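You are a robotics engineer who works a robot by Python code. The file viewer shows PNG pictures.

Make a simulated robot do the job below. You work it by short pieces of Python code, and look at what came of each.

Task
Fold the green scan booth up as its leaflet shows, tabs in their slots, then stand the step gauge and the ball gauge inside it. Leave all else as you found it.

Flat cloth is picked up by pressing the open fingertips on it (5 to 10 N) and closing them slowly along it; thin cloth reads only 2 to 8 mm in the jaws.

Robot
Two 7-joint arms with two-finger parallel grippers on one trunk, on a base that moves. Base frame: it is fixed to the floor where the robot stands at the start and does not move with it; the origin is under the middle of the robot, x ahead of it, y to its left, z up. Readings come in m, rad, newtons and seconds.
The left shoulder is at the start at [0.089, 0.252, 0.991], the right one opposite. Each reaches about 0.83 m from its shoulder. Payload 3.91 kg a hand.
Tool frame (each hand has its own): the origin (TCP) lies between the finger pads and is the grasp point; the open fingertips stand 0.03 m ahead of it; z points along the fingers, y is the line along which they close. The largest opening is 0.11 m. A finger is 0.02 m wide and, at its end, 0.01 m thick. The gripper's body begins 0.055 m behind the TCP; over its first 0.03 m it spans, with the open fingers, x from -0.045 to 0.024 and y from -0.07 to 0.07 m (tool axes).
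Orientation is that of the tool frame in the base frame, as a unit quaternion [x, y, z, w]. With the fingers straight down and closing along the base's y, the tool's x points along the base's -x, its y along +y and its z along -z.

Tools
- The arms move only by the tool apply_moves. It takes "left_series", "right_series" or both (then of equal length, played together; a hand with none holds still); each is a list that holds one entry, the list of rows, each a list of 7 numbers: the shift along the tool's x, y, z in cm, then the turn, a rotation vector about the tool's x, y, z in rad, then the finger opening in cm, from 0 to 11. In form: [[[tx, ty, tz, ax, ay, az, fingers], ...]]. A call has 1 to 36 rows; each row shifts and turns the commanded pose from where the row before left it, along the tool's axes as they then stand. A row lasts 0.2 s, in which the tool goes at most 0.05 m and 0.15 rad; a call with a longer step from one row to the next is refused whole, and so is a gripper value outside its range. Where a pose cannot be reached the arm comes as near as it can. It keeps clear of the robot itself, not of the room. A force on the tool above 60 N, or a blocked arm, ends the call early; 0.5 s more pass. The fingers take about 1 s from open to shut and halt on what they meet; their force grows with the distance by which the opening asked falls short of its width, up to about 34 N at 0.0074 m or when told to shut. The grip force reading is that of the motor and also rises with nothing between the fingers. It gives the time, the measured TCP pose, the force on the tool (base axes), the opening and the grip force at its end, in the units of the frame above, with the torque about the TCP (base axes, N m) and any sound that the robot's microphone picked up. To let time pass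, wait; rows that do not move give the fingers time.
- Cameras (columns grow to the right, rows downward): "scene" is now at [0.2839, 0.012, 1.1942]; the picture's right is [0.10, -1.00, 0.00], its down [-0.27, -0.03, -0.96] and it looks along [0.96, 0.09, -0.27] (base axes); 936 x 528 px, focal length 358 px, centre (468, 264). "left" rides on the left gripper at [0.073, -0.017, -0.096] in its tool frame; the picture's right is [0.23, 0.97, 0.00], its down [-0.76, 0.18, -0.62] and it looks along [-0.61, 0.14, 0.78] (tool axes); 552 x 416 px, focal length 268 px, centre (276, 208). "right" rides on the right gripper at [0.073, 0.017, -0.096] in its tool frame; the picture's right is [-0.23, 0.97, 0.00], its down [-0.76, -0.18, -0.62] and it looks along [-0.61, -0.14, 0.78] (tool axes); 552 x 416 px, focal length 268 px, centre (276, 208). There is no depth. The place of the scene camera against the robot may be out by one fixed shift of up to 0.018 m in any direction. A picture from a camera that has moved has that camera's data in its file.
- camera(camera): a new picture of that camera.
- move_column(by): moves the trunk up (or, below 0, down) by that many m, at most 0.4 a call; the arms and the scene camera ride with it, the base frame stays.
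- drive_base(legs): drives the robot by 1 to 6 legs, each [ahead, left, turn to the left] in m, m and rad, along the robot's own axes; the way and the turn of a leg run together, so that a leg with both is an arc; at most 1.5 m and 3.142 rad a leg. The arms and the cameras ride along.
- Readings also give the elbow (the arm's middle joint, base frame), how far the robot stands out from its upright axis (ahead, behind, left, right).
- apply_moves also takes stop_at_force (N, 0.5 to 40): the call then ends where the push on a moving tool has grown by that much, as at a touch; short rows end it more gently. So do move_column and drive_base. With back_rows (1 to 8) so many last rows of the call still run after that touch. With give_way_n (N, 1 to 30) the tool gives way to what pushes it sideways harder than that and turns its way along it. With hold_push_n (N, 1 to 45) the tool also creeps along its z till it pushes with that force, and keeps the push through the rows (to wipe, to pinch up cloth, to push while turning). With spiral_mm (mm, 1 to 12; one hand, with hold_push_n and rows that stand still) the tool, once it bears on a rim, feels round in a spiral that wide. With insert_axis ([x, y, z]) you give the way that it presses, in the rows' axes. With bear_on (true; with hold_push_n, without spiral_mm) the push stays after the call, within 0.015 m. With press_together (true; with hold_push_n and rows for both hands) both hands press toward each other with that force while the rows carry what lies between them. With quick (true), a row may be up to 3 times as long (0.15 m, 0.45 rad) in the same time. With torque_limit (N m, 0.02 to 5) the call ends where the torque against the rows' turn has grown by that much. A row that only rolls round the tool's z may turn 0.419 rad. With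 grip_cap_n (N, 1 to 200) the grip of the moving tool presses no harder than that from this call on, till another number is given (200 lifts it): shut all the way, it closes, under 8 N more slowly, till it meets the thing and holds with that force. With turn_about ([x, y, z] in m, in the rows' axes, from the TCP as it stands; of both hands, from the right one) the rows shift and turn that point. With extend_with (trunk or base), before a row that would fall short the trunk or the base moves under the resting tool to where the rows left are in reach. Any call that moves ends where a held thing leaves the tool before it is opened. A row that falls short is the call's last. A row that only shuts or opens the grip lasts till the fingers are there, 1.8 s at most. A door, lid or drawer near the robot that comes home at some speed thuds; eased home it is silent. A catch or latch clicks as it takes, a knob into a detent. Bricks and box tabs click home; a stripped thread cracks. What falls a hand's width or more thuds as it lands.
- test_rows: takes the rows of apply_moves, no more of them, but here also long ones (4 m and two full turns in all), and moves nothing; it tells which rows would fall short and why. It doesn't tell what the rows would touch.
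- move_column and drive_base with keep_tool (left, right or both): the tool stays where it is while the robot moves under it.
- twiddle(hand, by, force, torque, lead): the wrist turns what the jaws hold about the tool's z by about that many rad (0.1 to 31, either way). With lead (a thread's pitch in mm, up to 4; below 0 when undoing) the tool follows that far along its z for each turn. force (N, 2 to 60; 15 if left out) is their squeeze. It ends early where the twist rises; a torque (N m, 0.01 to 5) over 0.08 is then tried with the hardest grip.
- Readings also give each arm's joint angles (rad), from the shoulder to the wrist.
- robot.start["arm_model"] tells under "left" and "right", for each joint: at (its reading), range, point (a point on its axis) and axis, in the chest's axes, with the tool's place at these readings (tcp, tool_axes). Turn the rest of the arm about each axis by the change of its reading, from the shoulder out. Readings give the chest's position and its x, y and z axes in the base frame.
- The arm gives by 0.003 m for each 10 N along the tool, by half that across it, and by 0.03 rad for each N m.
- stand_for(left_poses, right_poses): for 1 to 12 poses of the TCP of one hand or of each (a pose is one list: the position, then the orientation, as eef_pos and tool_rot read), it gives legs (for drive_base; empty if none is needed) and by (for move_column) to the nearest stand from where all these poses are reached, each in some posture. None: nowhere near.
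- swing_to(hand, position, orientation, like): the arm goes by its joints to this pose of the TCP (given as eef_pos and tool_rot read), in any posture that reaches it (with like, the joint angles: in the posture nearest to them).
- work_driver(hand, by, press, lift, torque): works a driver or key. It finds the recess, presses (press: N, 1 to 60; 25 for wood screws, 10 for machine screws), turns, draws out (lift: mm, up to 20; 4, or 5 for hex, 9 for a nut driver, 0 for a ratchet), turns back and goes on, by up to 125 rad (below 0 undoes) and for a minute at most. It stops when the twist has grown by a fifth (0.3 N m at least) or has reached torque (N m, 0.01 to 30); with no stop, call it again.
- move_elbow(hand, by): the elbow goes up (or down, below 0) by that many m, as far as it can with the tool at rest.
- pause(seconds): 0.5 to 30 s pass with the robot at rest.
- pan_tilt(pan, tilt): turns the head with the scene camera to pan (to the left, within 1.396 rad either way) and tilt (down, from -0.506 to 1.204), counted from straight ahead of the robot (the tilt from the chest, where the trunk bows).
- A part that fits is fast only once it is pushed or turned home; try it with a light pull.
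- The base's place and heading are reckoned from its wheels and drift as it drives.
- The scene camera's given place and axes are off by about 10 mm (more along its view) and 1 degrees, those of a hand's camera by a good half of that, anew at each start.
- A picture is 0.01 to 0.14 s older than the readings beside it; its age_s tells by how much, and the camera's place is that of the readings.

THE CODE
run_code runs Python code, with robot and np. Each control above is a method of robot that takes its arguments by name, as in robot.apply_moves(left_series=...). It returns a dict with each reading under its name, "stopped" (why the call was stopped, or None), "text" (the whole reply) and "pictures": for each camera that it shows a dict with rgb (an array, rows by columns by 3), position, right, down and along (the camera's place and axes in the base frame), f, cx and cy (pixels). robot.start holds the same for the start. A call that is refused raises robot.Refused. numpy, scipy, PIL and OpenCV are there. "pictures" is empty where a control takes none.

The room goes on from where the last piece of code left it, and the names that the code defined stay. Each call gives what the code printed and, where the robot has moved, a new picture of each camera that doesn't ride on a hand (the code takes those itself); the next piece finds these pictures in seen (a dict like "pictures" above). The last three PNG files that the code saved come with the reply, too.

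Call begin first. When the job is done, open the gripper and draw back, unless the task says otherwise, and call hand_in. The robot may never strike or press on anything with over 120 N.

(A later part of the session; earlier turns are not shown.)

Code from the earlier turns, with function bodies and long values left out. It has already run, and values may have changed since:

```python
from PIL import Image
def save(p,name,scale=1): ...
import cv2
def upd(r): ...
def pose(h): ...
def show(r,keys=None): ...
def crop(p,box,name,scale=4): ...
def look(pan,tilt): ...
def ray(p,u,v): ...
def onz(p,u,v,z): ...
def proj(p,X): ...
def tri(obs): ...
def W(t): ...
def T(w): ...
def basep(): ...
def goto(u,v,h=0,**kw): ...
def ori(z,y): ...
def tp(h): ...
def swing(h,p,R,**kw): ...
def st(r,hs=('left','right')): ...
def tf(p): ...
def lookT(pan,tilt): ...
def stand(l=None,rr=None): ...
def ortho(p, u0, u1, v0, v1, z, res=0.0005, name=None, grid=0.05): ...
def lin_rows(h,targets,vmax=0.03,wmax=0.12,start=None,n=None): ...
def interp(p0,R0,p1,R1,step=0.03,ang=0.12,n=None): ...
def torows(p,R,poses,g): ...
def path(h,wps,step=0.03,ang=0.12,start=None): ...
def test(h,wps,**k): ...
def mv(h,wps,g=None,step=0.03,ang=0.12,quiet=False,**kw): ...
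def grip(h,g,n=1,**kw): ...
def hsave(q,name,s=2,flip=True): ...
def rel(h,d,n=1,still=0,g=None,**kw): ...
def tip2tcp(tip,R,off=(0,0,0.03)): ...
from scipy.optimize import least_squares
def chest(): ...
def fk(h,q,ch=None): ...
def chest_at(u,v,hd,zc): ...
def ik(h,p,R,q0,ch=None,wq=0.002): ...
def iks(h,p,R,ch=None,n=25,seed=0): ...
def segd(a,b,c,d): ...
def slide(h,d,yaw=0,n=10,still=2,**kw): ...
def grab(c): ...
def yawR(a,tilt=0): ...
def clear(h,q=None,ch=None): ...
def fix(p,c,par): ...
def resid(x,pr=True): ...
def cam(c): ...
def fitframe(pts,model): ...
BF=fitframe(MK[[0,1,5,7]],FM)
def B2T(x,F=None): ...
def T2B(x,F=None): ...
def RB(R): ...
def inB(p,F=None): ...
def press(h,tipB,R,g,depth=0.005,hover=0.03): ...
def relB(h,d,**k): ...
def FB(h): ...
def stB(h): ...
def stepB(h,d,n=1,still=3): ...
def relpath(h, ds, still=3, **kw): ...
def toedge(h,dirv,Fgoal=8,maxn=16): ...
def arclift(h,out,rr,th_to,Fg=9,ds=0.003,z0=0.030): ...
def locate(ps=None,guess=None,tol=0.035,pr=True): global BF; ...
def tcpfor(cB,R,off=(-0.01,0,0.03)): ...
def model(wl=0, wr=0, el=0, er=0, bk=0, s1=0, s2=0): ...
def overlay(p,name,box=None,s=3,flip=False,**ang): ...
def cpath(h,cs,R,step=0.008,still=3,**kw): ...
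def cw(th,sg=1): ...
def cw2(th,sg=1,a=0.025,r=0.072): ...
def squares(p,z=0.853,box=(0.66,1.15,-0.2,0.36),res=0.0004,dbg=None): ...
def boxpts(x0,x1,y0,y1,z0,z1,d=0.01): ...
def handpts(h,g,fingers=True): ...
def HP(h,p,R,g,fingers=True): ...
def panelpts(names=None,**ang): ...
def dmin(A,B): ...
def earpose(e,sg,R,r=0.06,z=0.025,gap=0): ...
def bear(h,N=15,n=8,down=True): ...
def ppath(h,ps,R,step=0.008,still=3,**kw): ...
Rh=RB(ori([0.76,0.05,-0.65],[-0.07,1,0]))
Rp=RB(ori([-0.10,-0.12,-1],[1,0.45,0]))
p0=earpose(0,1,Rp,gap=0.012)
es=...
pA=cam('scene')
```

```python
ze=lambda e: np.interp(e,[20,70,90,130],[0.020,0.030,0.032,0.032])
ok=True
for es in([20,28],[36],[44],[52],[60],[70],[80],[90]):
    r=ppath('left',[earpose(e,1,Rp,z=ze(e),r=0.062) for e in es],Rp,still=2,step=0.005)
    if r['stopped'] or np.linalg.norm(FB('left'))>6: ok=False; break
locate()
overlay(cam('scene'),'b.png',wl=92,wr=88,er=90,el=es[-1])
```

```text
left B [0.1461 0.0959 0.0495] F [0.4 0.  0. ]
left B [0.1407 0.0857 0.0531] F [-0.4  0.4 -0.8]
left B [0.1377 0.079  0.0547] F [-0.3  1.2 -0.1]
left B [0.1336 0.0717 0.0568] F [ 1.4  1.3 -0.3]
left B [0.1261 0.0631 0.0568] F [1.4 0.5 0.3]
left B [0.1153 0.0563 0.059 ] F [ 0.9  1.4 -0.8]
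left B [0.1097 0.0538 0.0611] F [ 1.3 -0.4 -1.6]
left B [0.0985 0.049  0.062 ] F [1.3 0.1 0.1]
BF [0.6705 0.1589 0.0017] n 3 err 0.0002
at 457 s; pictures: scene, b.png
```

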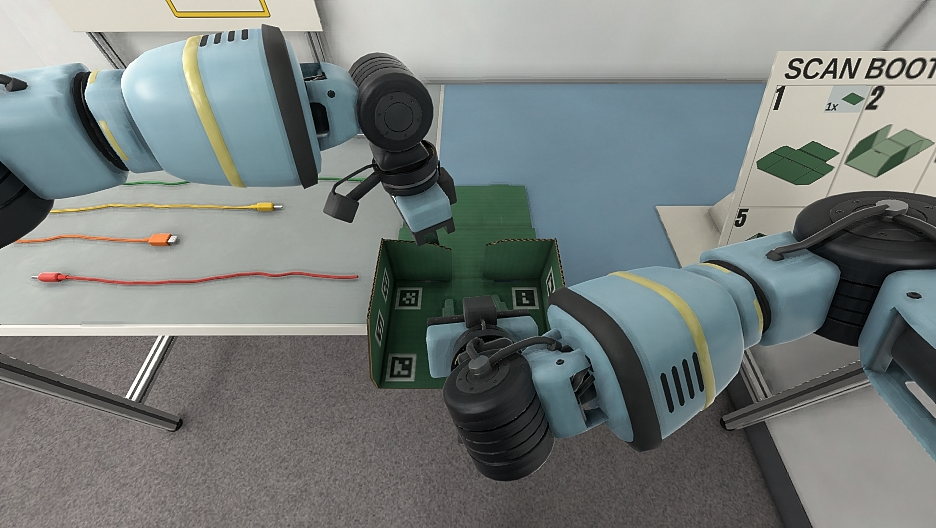

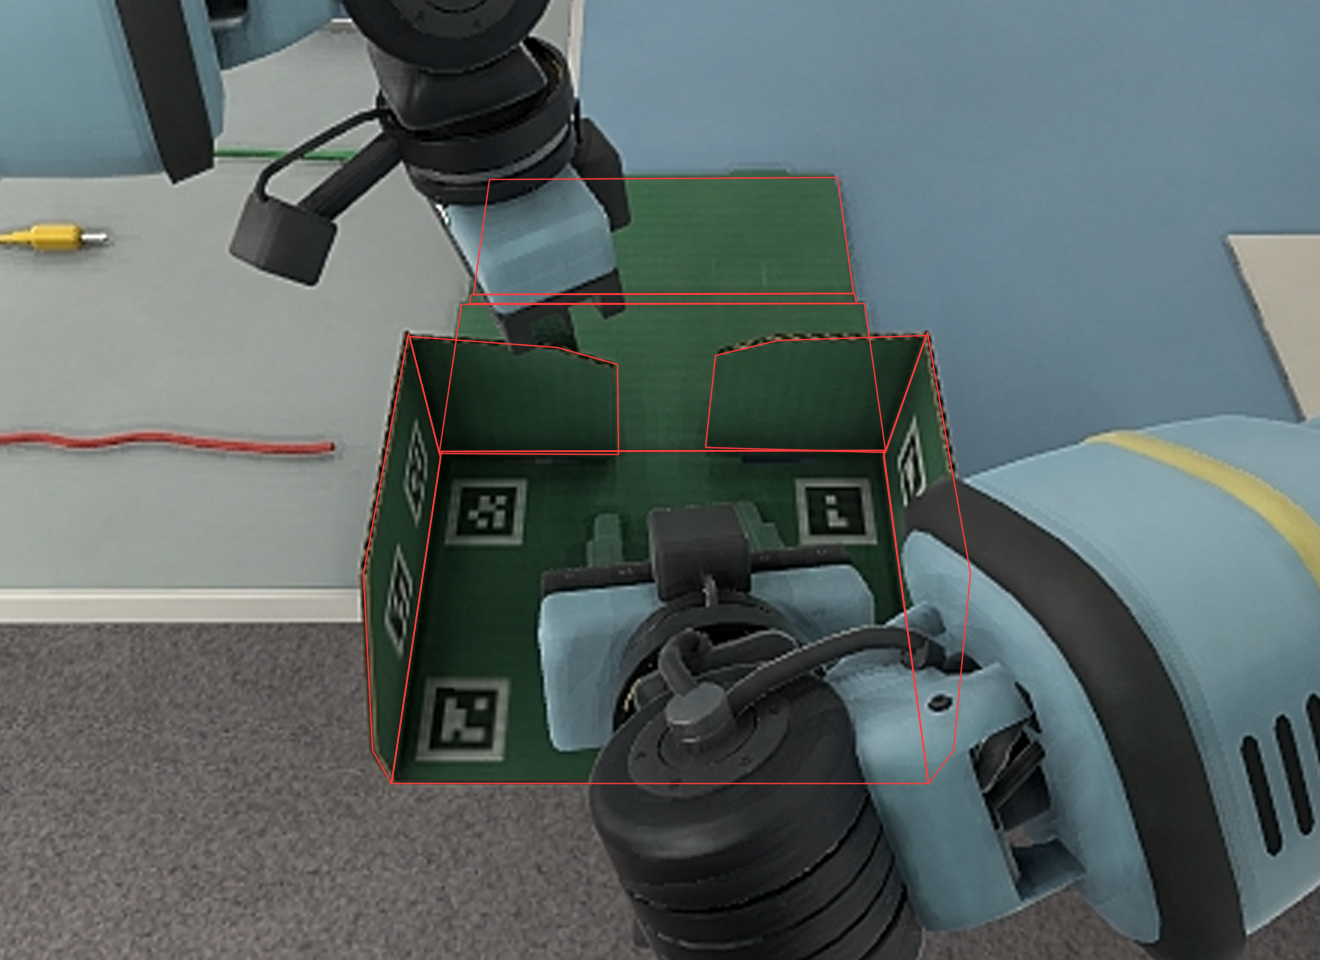

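```python
print(dmin(HP('right',*tp('right'),5),panelpts(['earL'],wl=92,el=130)),dmin(HP('right',*tp('right'),5),HP('left',earpose(130,1,Rp,z=0.033,r=0.062),Rp,0)))
for es in([100,108],[116],[123],[129]):
    r=ppath('left',[earpose(e,1,Rp,z=0.033,r=0.062) for e in es],Rp,still=2,step=0.005)
    if r['stopped'] or np.linalg.norm(FB('left'))>6: break
pA=cam('scene')
ppath('left',[earpose(e,1,Rp,z=z,r=0.062) for e,z in((115,0.033),(100,0.032),(85,0.031),(72,0.031))],Rp)
locate()
overlay(pA,'a.png',wl=90,wr=88,er=90,el=129)
overlay(cam('scene'),'b.png',wl=90,wr=88,er=90,el=90)
```

```text
0.0132 0.0191
left B [0.079  0.0475 0.0647] F [ 1.4  0.4 -1. ]
left B [0.0702 0.0486 0.0624] F [ 0.2 -0.5  1. ]
left B [0.0622 0.0493 0.06  ] F [0.8 0.4 0.7]
left B [0.0582 0.0538 0.0641] F [ 1.5 -0.5  0.1]
left B [0.1158 0.0575 0.0601] F [0.8 1.1 0. ]
BF [0.6705 0.1589 0.0027] n 3 err 0.0003
at 464 s; pictures: scene, a.png, b.png
```

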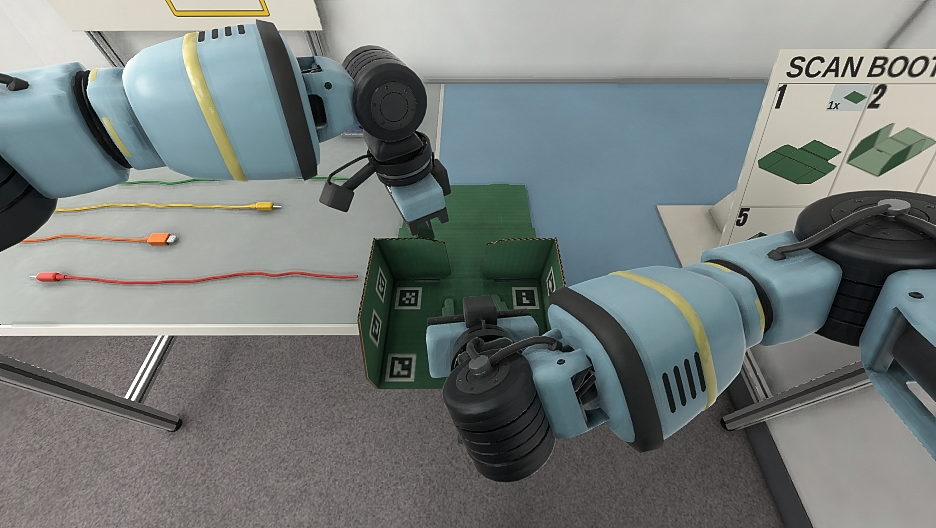

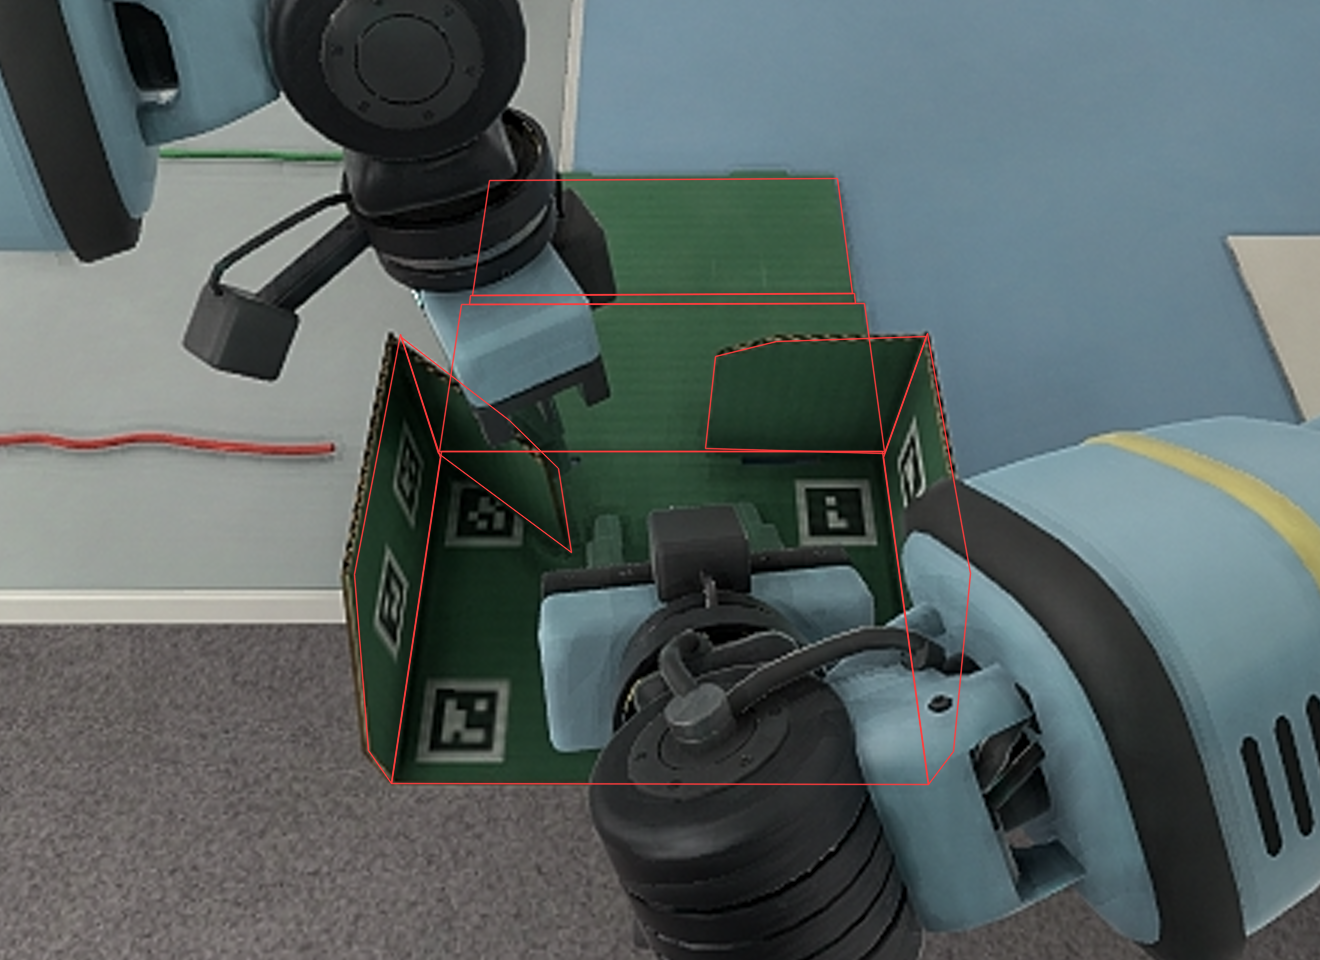

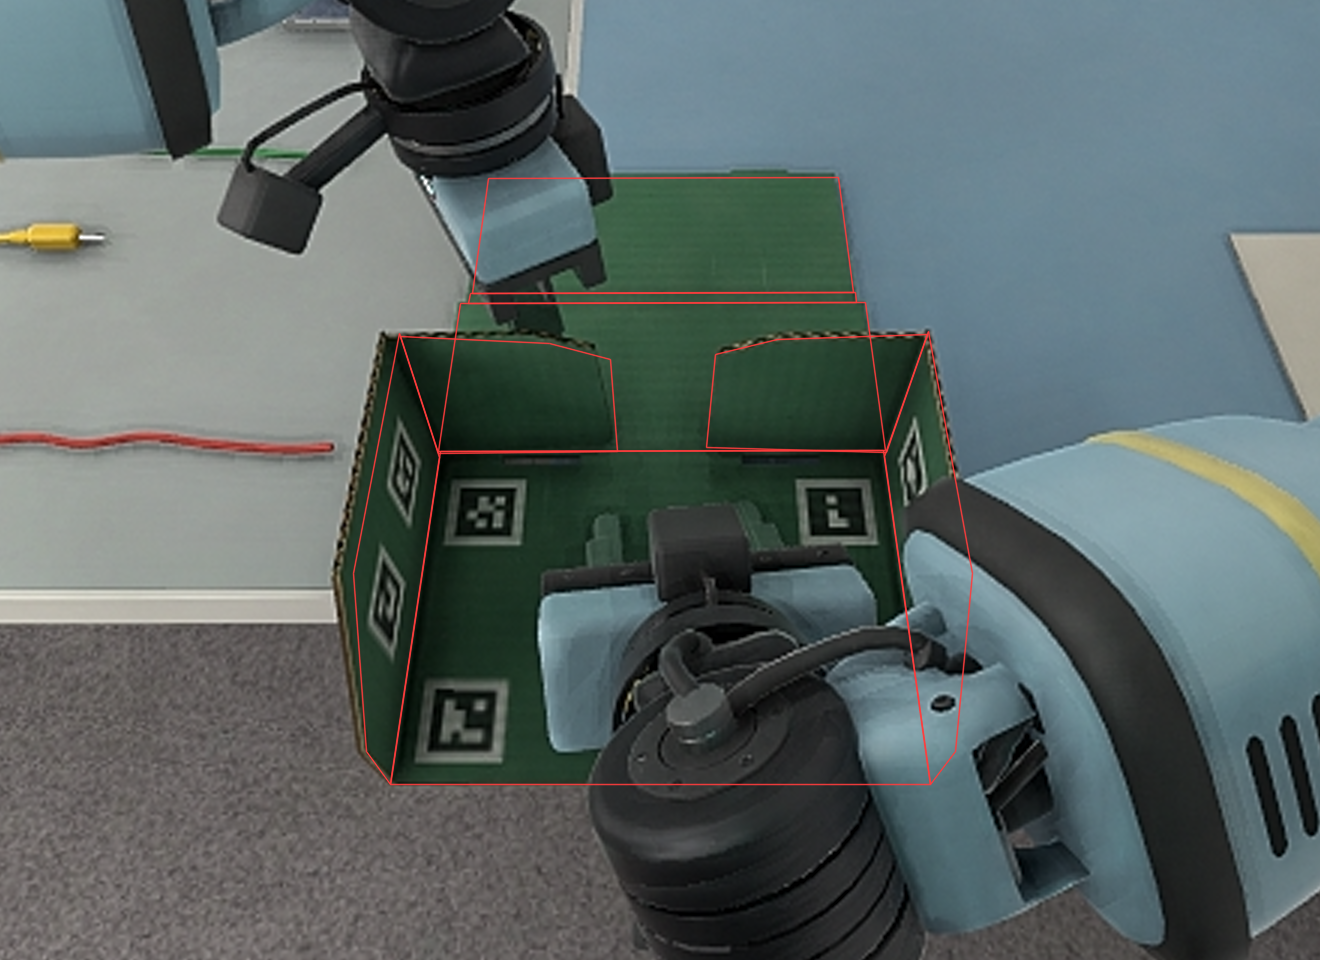

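```python
mv('left',[tp('left')[0]+[0.005,0,0.09]],quiet=True)
RL=RB(ori([0.25,-0.55,-0.8],[0.91,0.41,0]))
mv('left',[(tcpfor([0.04,0.15,0.13],RL),RL),tcpfor(cw2(65,1,a=0.04),RL)])
for ths in([75,85],[88],[90.5]):
    cpath('left',[cw2(t,1,a=0.04) for t in ths],RL,step=0.005)
    if np.linalg.norm(FB('left'))>2.5: break
cpath('left',[cw2(t,1,a=0.04) for t in(80,65)],RL,step=0.004)
mv('left',[tcpfor([0.08,0.2,0.12],RL)])
locate()
overlay(cam('scene'),'b.png',wl=90,wr=88,er=90,el=90)
```

```text
left p [0.6999 0.3201 0.9338] z [ 0.25 -0.54 -0.8 ] y [0.91 0.42 0.01] F [ 0.2  0.1 -0.6] w 0.0 26.6 el [0.5  0.69 1.12]
left c [0.0394 0.1172 0.0744] F [ 0.3 -0.4 -0.3]
left c [0.0409 0.1147 0.0747] F [ 0.1  1.  -0.2]
left c [0.04   0.1087 0.0765] F [ 0.8  0.8 -0.4]
left c [0.0397 0.1403 0.0659] F [0.5 0.3 0.1]
left p [0.7401 0.3833 0.988 ] z [ 0.26 -0.55 -0.8 ] y [0.91 0.42 0.01] F [0.1 1.  0. ] w 0.0 26.7 el [0.48 0.71 1.14]
BF [0.6705 0.1588 0.0032] n 3 err 0.0002
at 475 s; pictures: scene, b.png
```

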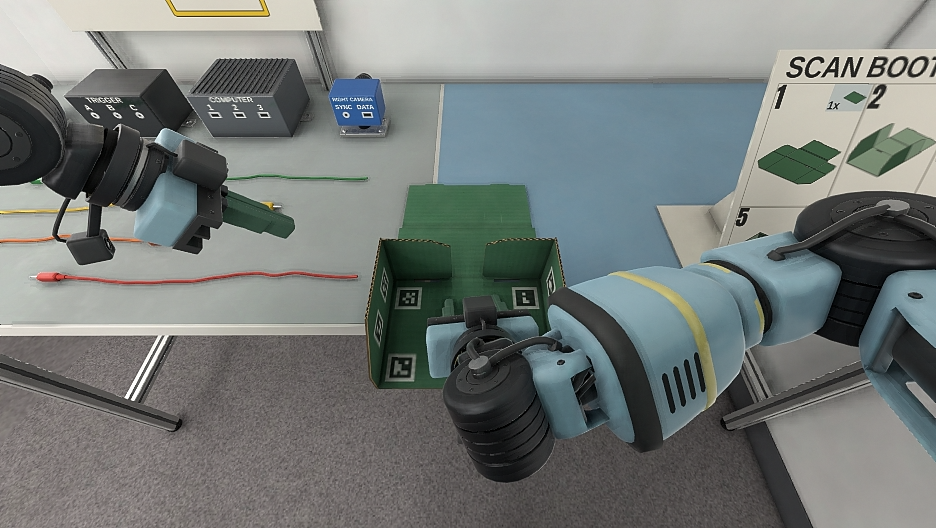

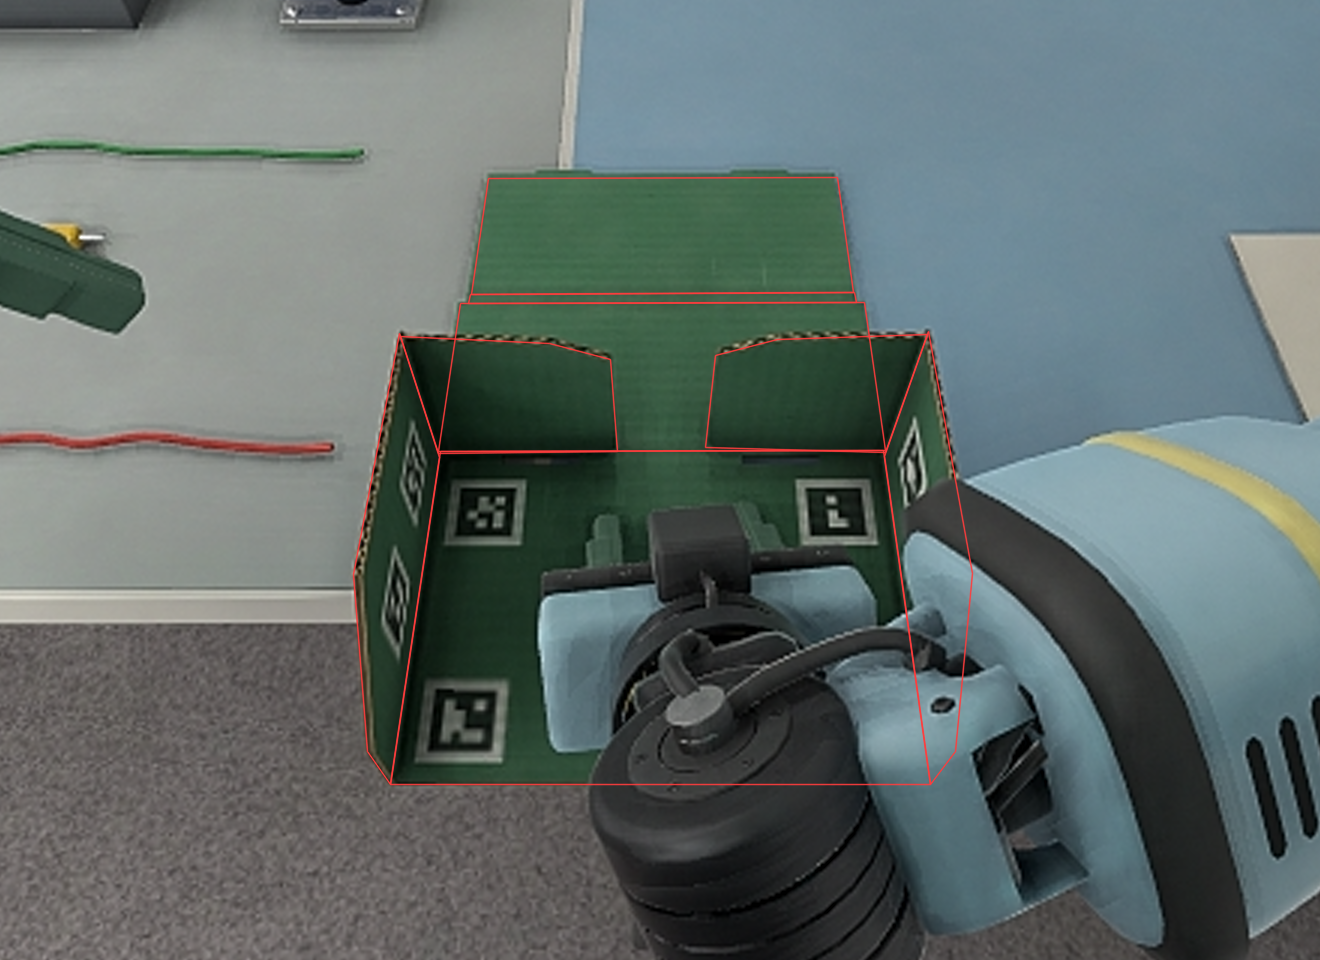

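```python
RL=RB(ori([0.12,-0.63,-0.77],[1,0.19,0]))
cwait=np.array([0.16,0.135,0.022])
test('left',[(tcpfor(cwait+[0,0,0.05],RL),RL),tcpfor(cwait,RL),tcpfor([0.16,0.09,0.017],RL),tcpfor([0.095,0.09,0.08],RL)])
mv('left',[(tcpfor(cwait+[0,0.01,0.06],RL),RL),tcpfor(cwait,RL)],step=0.015)
print(HP('left',*tp('left'),0)[:,2].min(), dmin(HP('left',*tp('left'),0),panelpts(wl=90,wr=90,el=90,er=90)))
rel('right',[0,0,0.02],n=3)
Rh=RB(ori([0.70,0.05,-0.71],[-0.07,1,0]))
hp=lambda a,b,z: B2T([a,b,z])-Rh.apply([0.01,0,0.03])
ppath('right',[hp(-0.045,-0.005,0.012)],Rh,step=0.01)
ppath('right',[hp(-0.045,-0.005,0.003),hp(-0.044,-0.005,-0.005)],Rh,step=0.0015)
hsave(cam('left'),'a.png')
```

```text
every row is in reach
left p [0.823  0.3211 0.8893] z [ 0.11 -0.63 -0.77] y [ 0.98  0.18 -0.  ] F [-0.6 -0.3  0.6] w 0.0 26.6 el [0.57 0.63 1.08]
0.8598031459131155 0.0318
right p [0.6853 0.146  0.8878] z [ 0.75  0.09 -0.65] y [-0.12  0.99 -0.  ] F [-0.1  0.4 -0.5] w 0.0495 0.0 el [ 0.63 -0.16  1.06]
right B [-0.0589 -0.0047  0.0398] F [0.5 0.2 0.4]
right B [-0.0592 -0.0059  0.0232] F [-0.3  1.2  1.5]
at 484 s; pictures: scene, a.png
```

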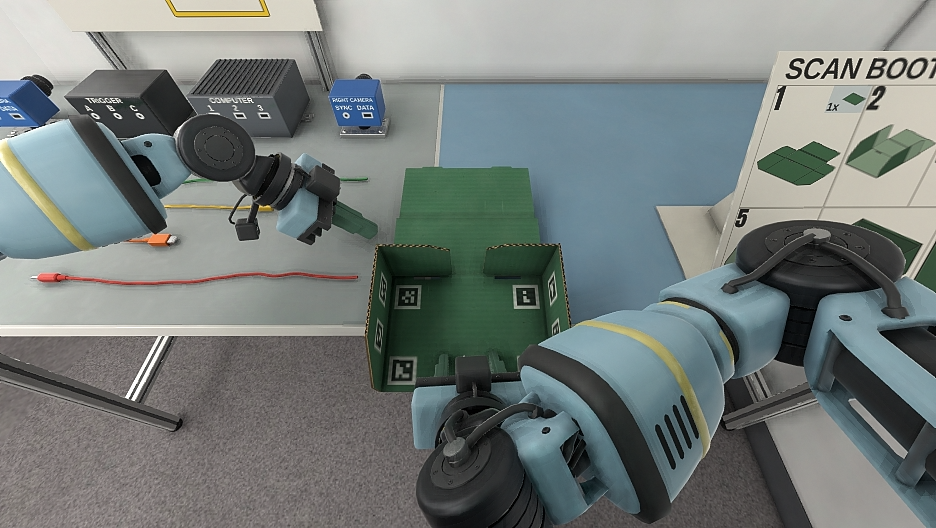

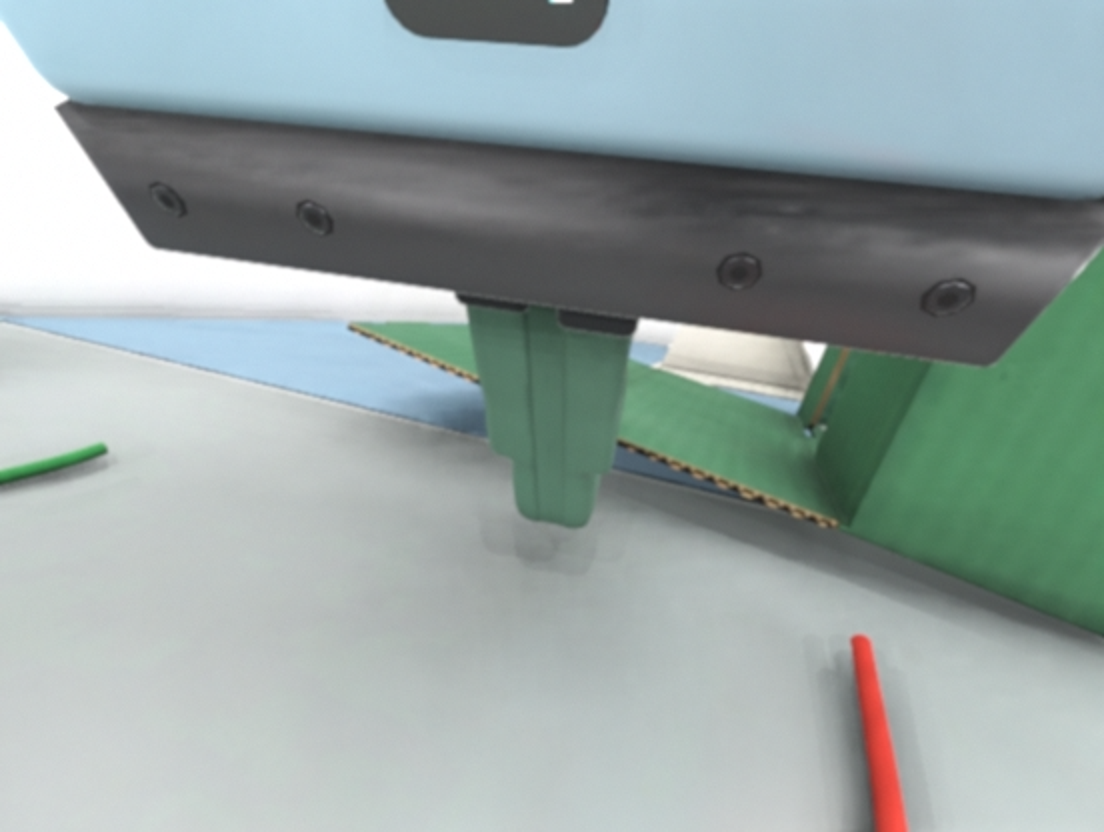

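```python
ppath('right',[hp(-0.042,-0.005,-0.012)],Rh,step=0.0015)
q=cam('left'); qb=inB(q)
def sideview(qb,bplane,a0,a1,z0,z1,res=0.0003,name='a.png',grid=0.02):
    A,Z=np.meshgrid(np.arange(a1,a0,-res),np.arange(z1,z0,-res))
    px=proj(qb,np.stack([A,np.full_like(A,bplane),Z],-1)).astype(np.float32)
    im=np.ascontiguousarray(cv2.remap(np.asarray(qb['rgb']).astype(np.uint8),px[...,0]-0.5,px[...,1]-0.5,cv2.INTER_CUBIC))
    for a in np.arange(np.ceil(a0/grid)*grid,a1,grid):
        c=int((a1-a)/res); cv2.putText(im,'%.2f'%a,(c-16,14),0,0.42,(255,0,0),1)
        for z in np.arange(np.ceil(z0/grid)*grid,z1,grid):
            r=int((z1-z)/res); cv2.drawMarker(im,(c,r),(255,0,0),cv2.MARKER_CROSS,6,1); cv2.putText(im,'%.2f'%z,(2,r+4),0,0.42,(255,0,0),1)
    Image.fromarray(im).save(name)
sideview(qb,0.1075,0.0,0.30,-0.02,0.10); hsave(q,'b.png')
```

```text
right B [-0.0557 -0.0072  0.0157] F [ 0.6  0.1 -0.2]
at 486 s; pictures: scene, a.png, b.png
```

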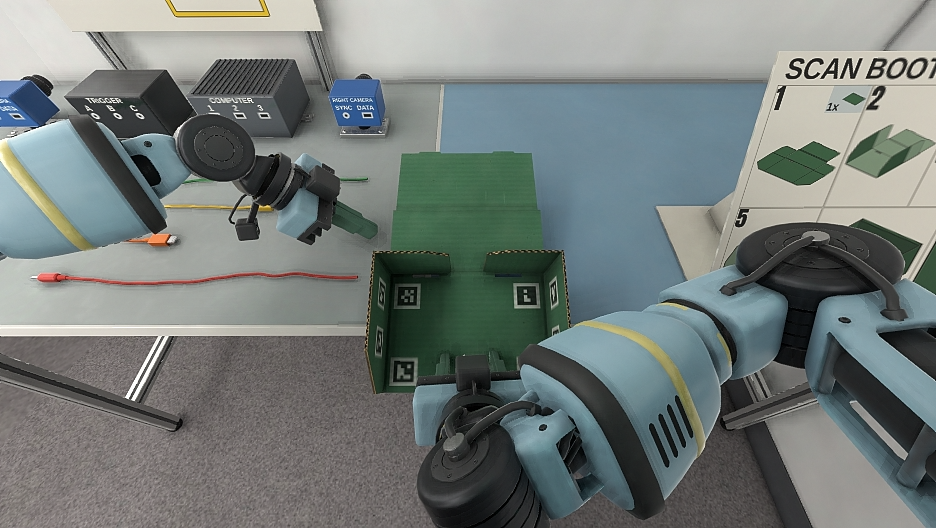

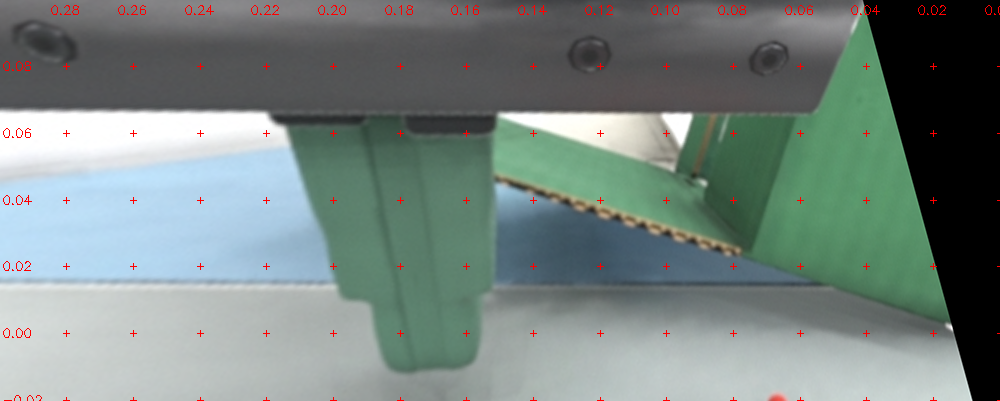

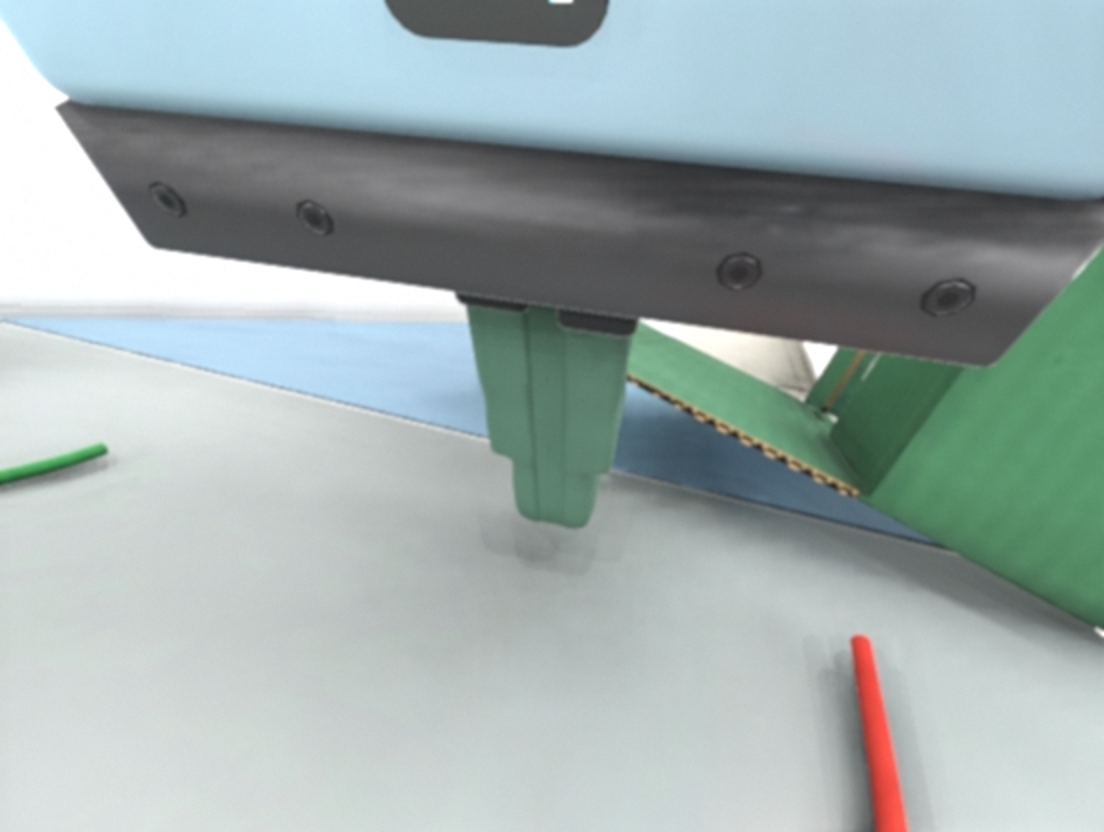

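```python
cpath('left',[[0.152,0.12,0.018],[0.152,0.091,0.017]],RL,step=0.005)
ppath('right',[hp(-0.044,-0.005,-0.005),hp(-0.045,-0.005,0.012)],Rh,step=0.0015)
hsave(cam('left'),'a.png'); overlay(cam('scene'),'b.png',wl=90,wr=88,er=90,el=90,bk=25)
```

```text
left c [0.152  0.0884 0.0163] F [ 0.3 -0.4  0. ]
right B [-0.0584 -0.0058  0.0397] F [-0.1  0.3  0.1]
at 494 s; pictures: scene, a.png, b.png
```

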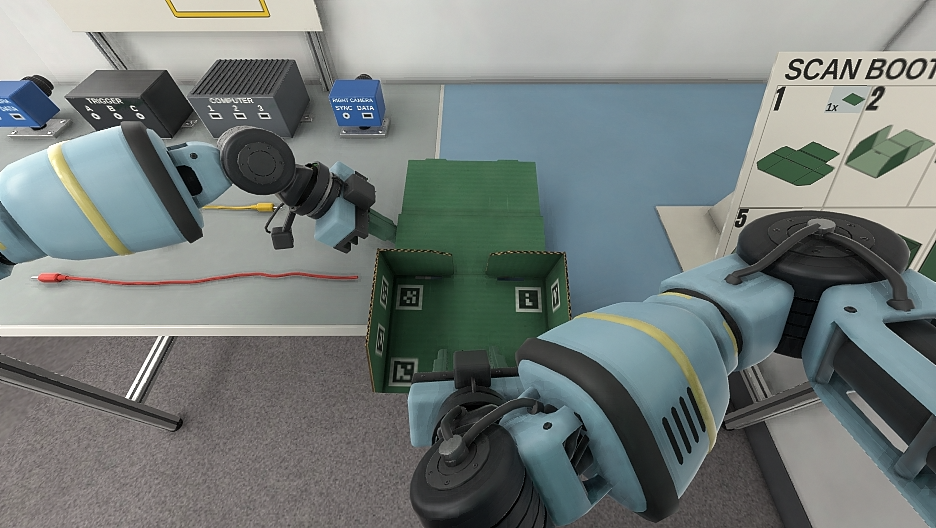

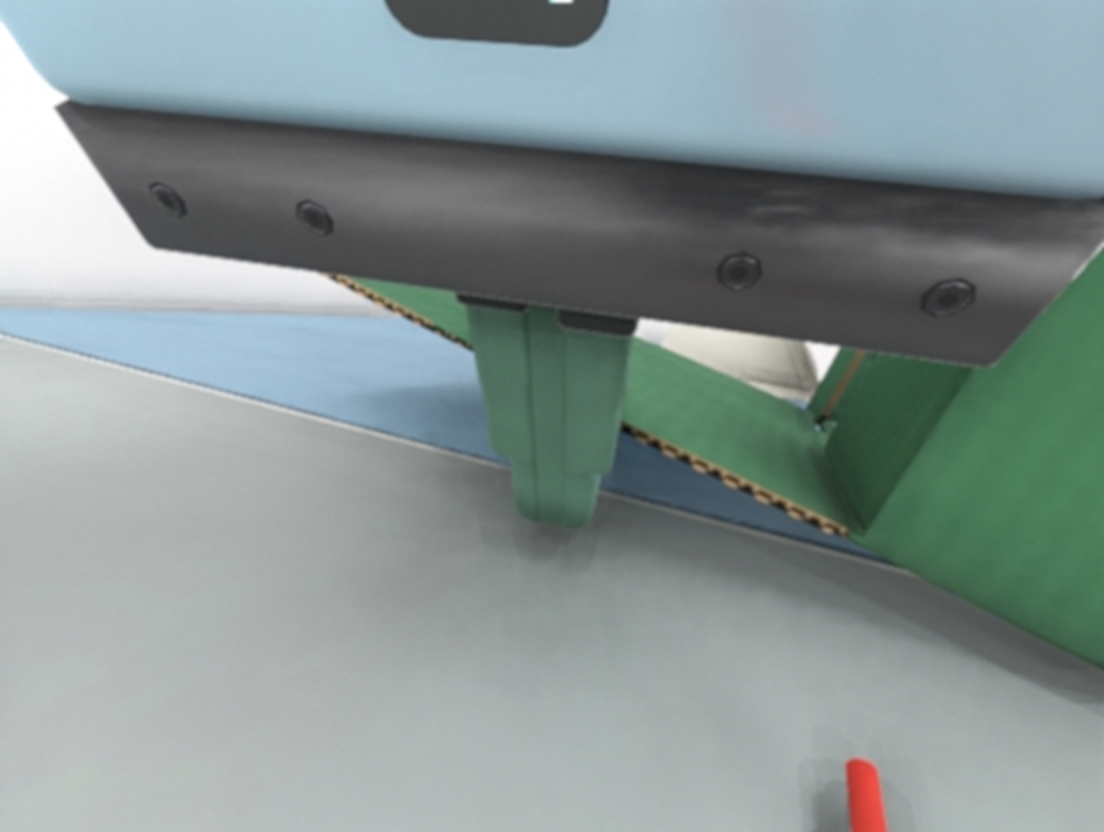

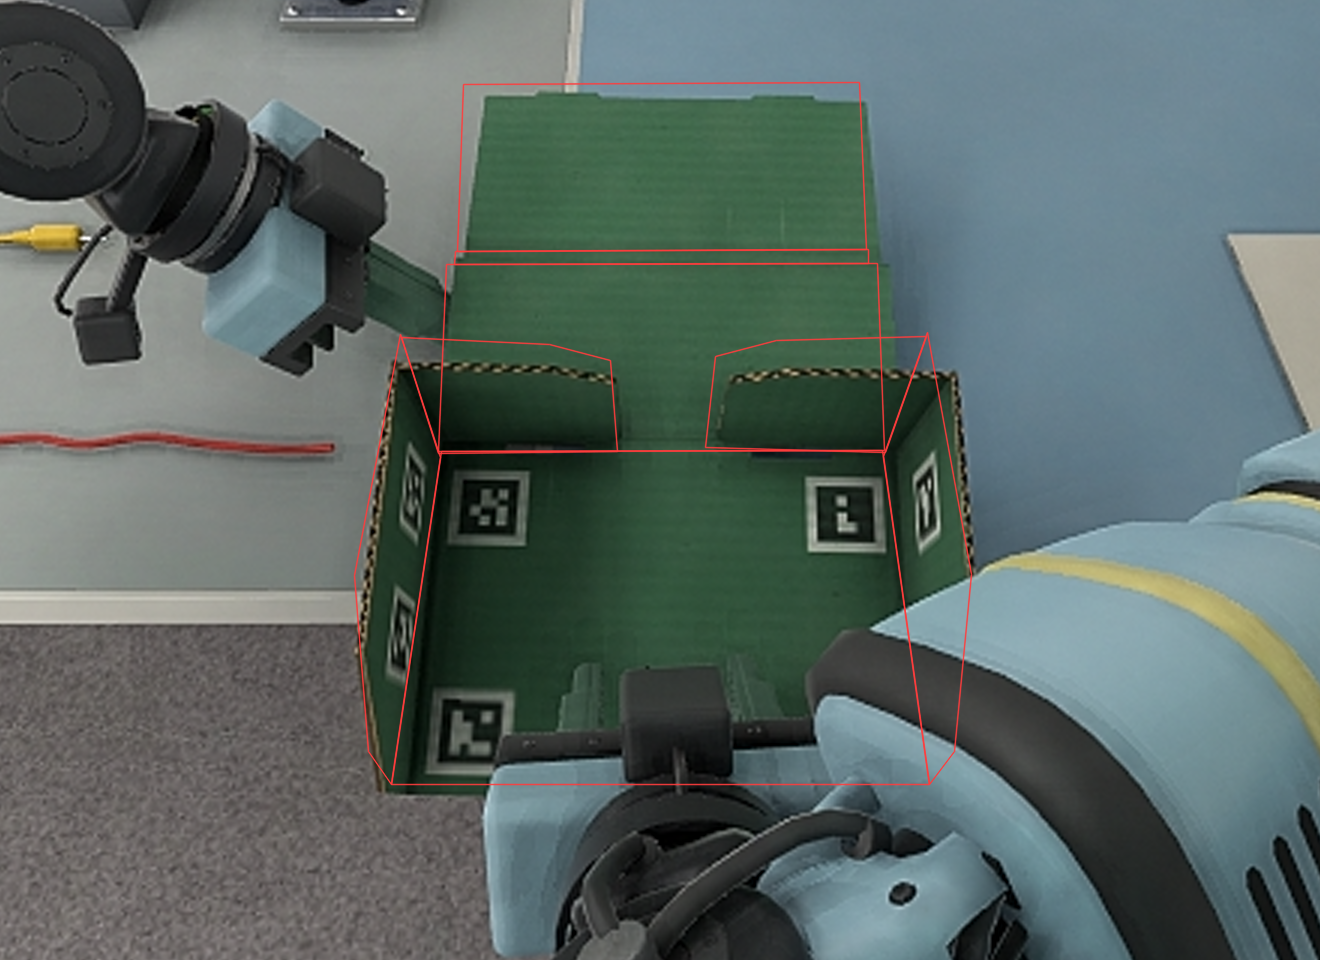

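```python
ppath('right',[hp(-0.04,0.0,0.022),hp(0.04,0.012,0.028)],Rh,step=0.01)
ppath('right',[hp(0.041,0.012,0.016),hp(0.043,0.012,0.001)],Rh,step=0.0015)
bear('right',25)
stB('left'); locate()
hsave(cam('left'),'a.png'); overlay(cam('scene'),'b.png',wl=90,wr=88,er=90,el=90,bk=30)
```

```text
right B [0.0246 0.011  0.0578] F [ 0.4  0.1 -0.9]
right B [0.0282 0.0118 0.0327] F [-1.4  0.4 11.9]
right p [0.6996 0.1715 0.8795] z [ 0.72  0.06 -0.7 ] y [-0.08  1.    0.  ] F [-1.   0.8 24.4] w 0.0498 0.2 el [ 0.64 -0.13  1.06]
left B [0.1459 0.1148 0.0329] F [-0.1  1.4 -2.7]
locate failed 0
at 503 s; pictures: scene, a.png, b.png
```

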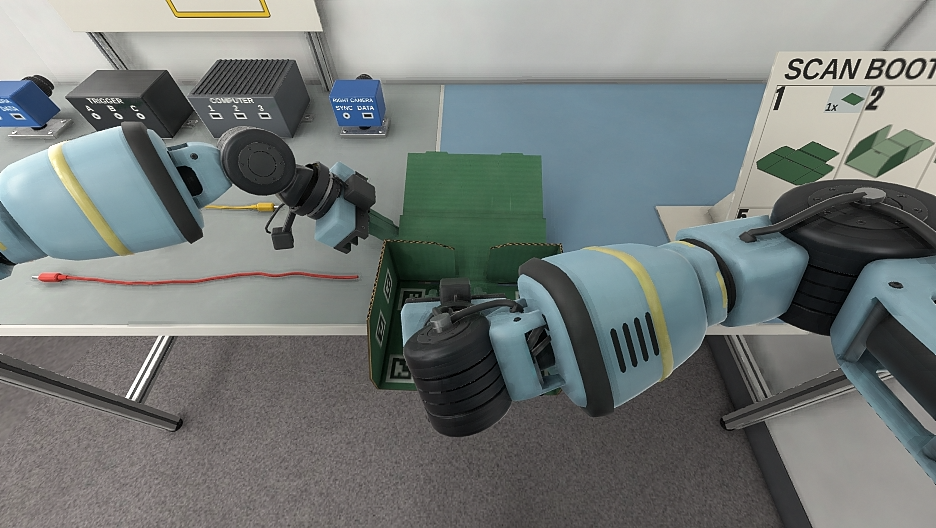

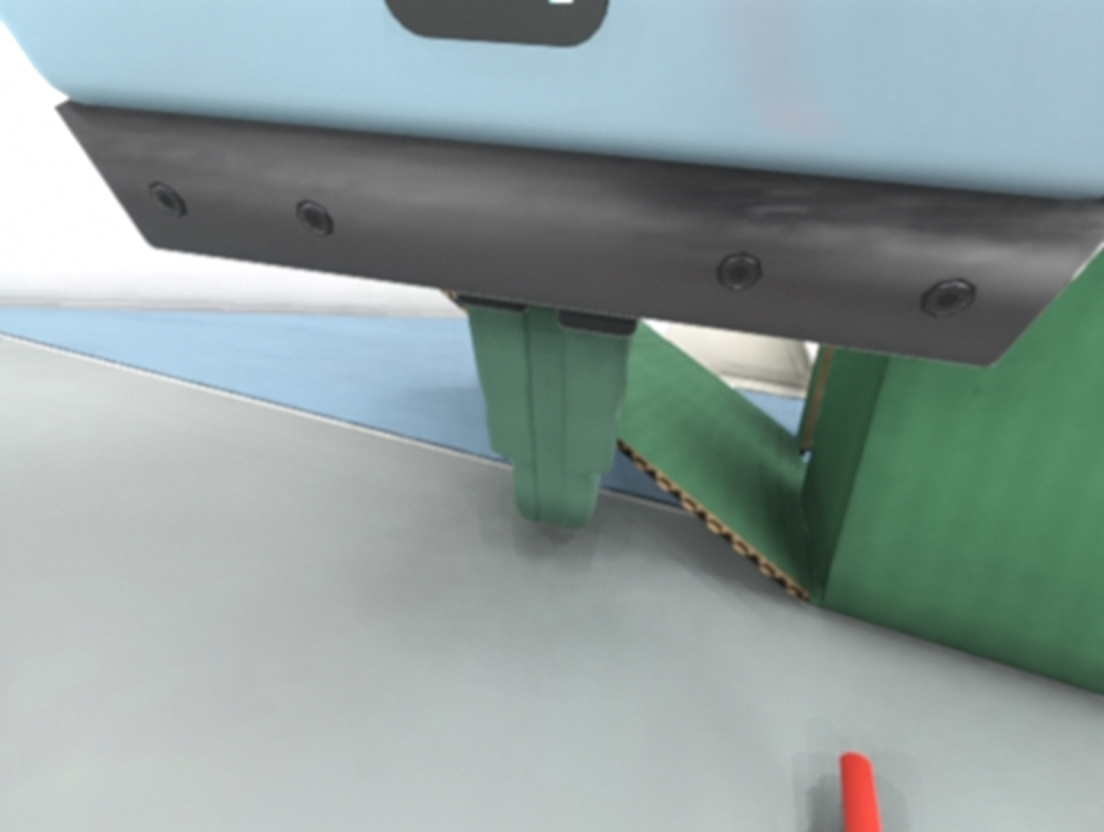

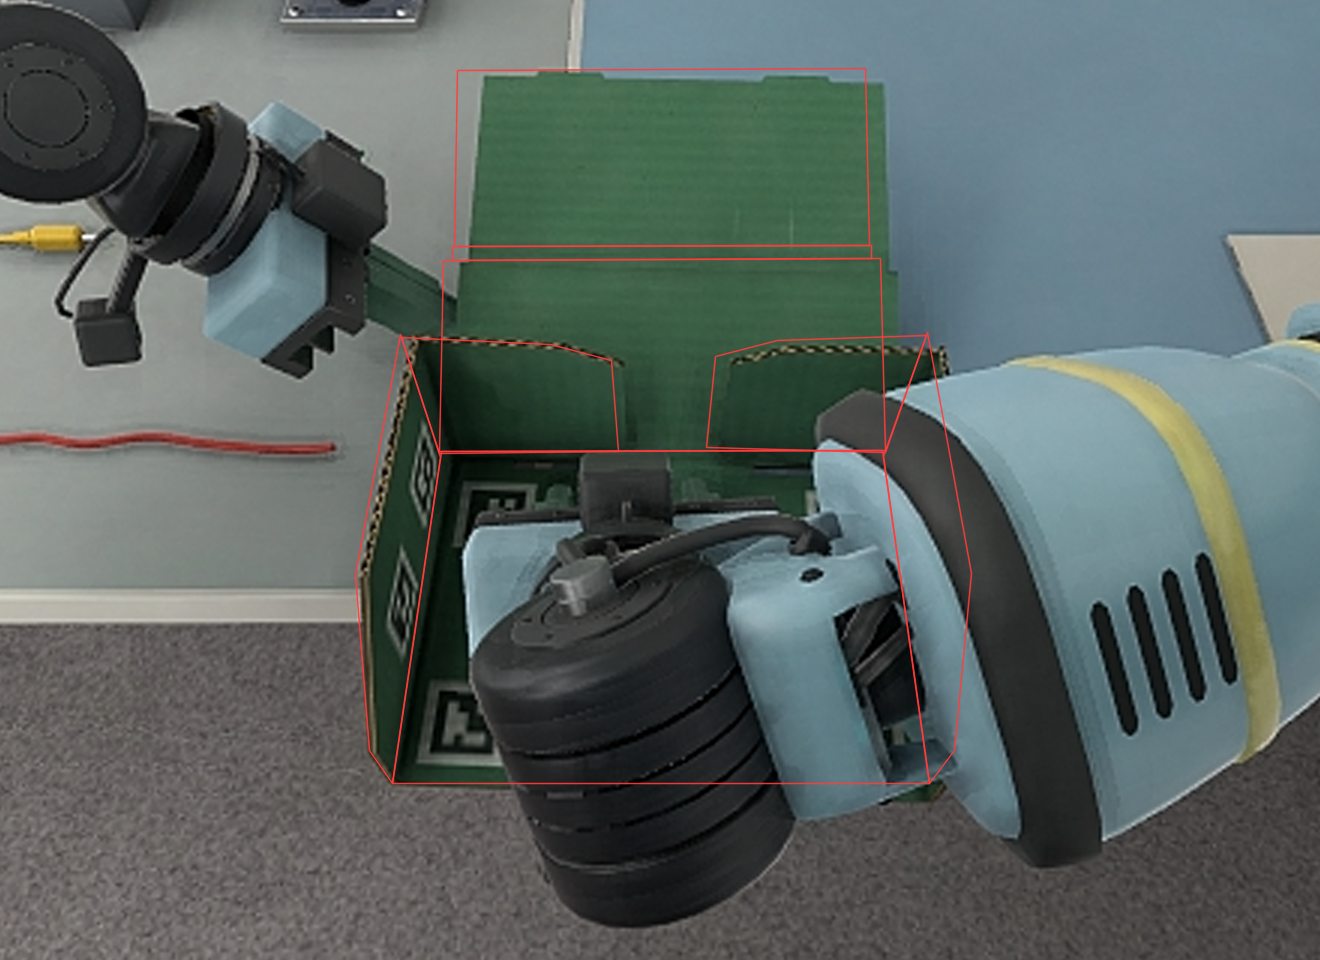

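```python
def cropoff(p,s=3):
    c=proj(p,B2T([0.05,0,0.03])); return np.array([max(0,int((c[0]-220)*s)),max(0,int((c[1]-160)*s))])
def fitmodel(obs,ang,free,apply=True,wf=1.0):
    # obs: (picture,panel,vertex,px)
    global BF
    def f(x):
        a=dict(ang); a.update(dict(zip(free,x[3:]))); P=model(**a); out=[]
        for p,n,i,px in obs: out+=list(proj(p,B2T(P[n][i],x[:3]))-px)
        return np.r_[out,(x[:3]-BF)*[30,30,5]*np.array(wf)]
    s=least_squares(f,np.r_[BF,[ang[k] for k in free]],x_scale=np.r_[.01,.01,.05,[5]*len(free)])
    a=dict(ang); a.update({k:round(float(v),1) for k,v in zip(free,s.x[3:])})
    print('BF',np.round(s.x[:3],4),a,'res',np.round(s.fun[:-3],1))
    if apply: BF=s.x[:3].copy()
    return a
p=cam('scene'); o=cropoff(p); g=lambda x,y:(np.array([x,y])+o)/3
ang=fitmodel([(p,'wallL',3,g(420,339)),(p,'wallL',2,g(364,573)),(p,'wallL',0,g(393,785)),(p,'wallR',3,g(943,350)),(p,'flap',1,g(484,76)),(p,'flap',2,g(885,85)),(p,'back',2,g(897,272))],dict(wl=90,wr=88,el=90,er=90,bk=30),['wl','wr','bk'])
overlay(p,'b.png',**ang)
print(np.round(T2B(tp('left')[0]+tp('left')[1].apply([-0.01,0,0.03])),4))
```

```text
BF [ 0.666   0.1562 -0.0321] {'wl': 91.3, 'wr': 88.0, 'el': 90, 'er': 90, 'bk': 27.6} res [-0.5 -1.2  0.4  0.9 -0.4 -0.1  0.  -0.6 -0.4  0.5  0.6 -0.1  0.3  0.3]
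[0.1522 0.0965 0.0161]
at 503 s; pictures: b.png
```

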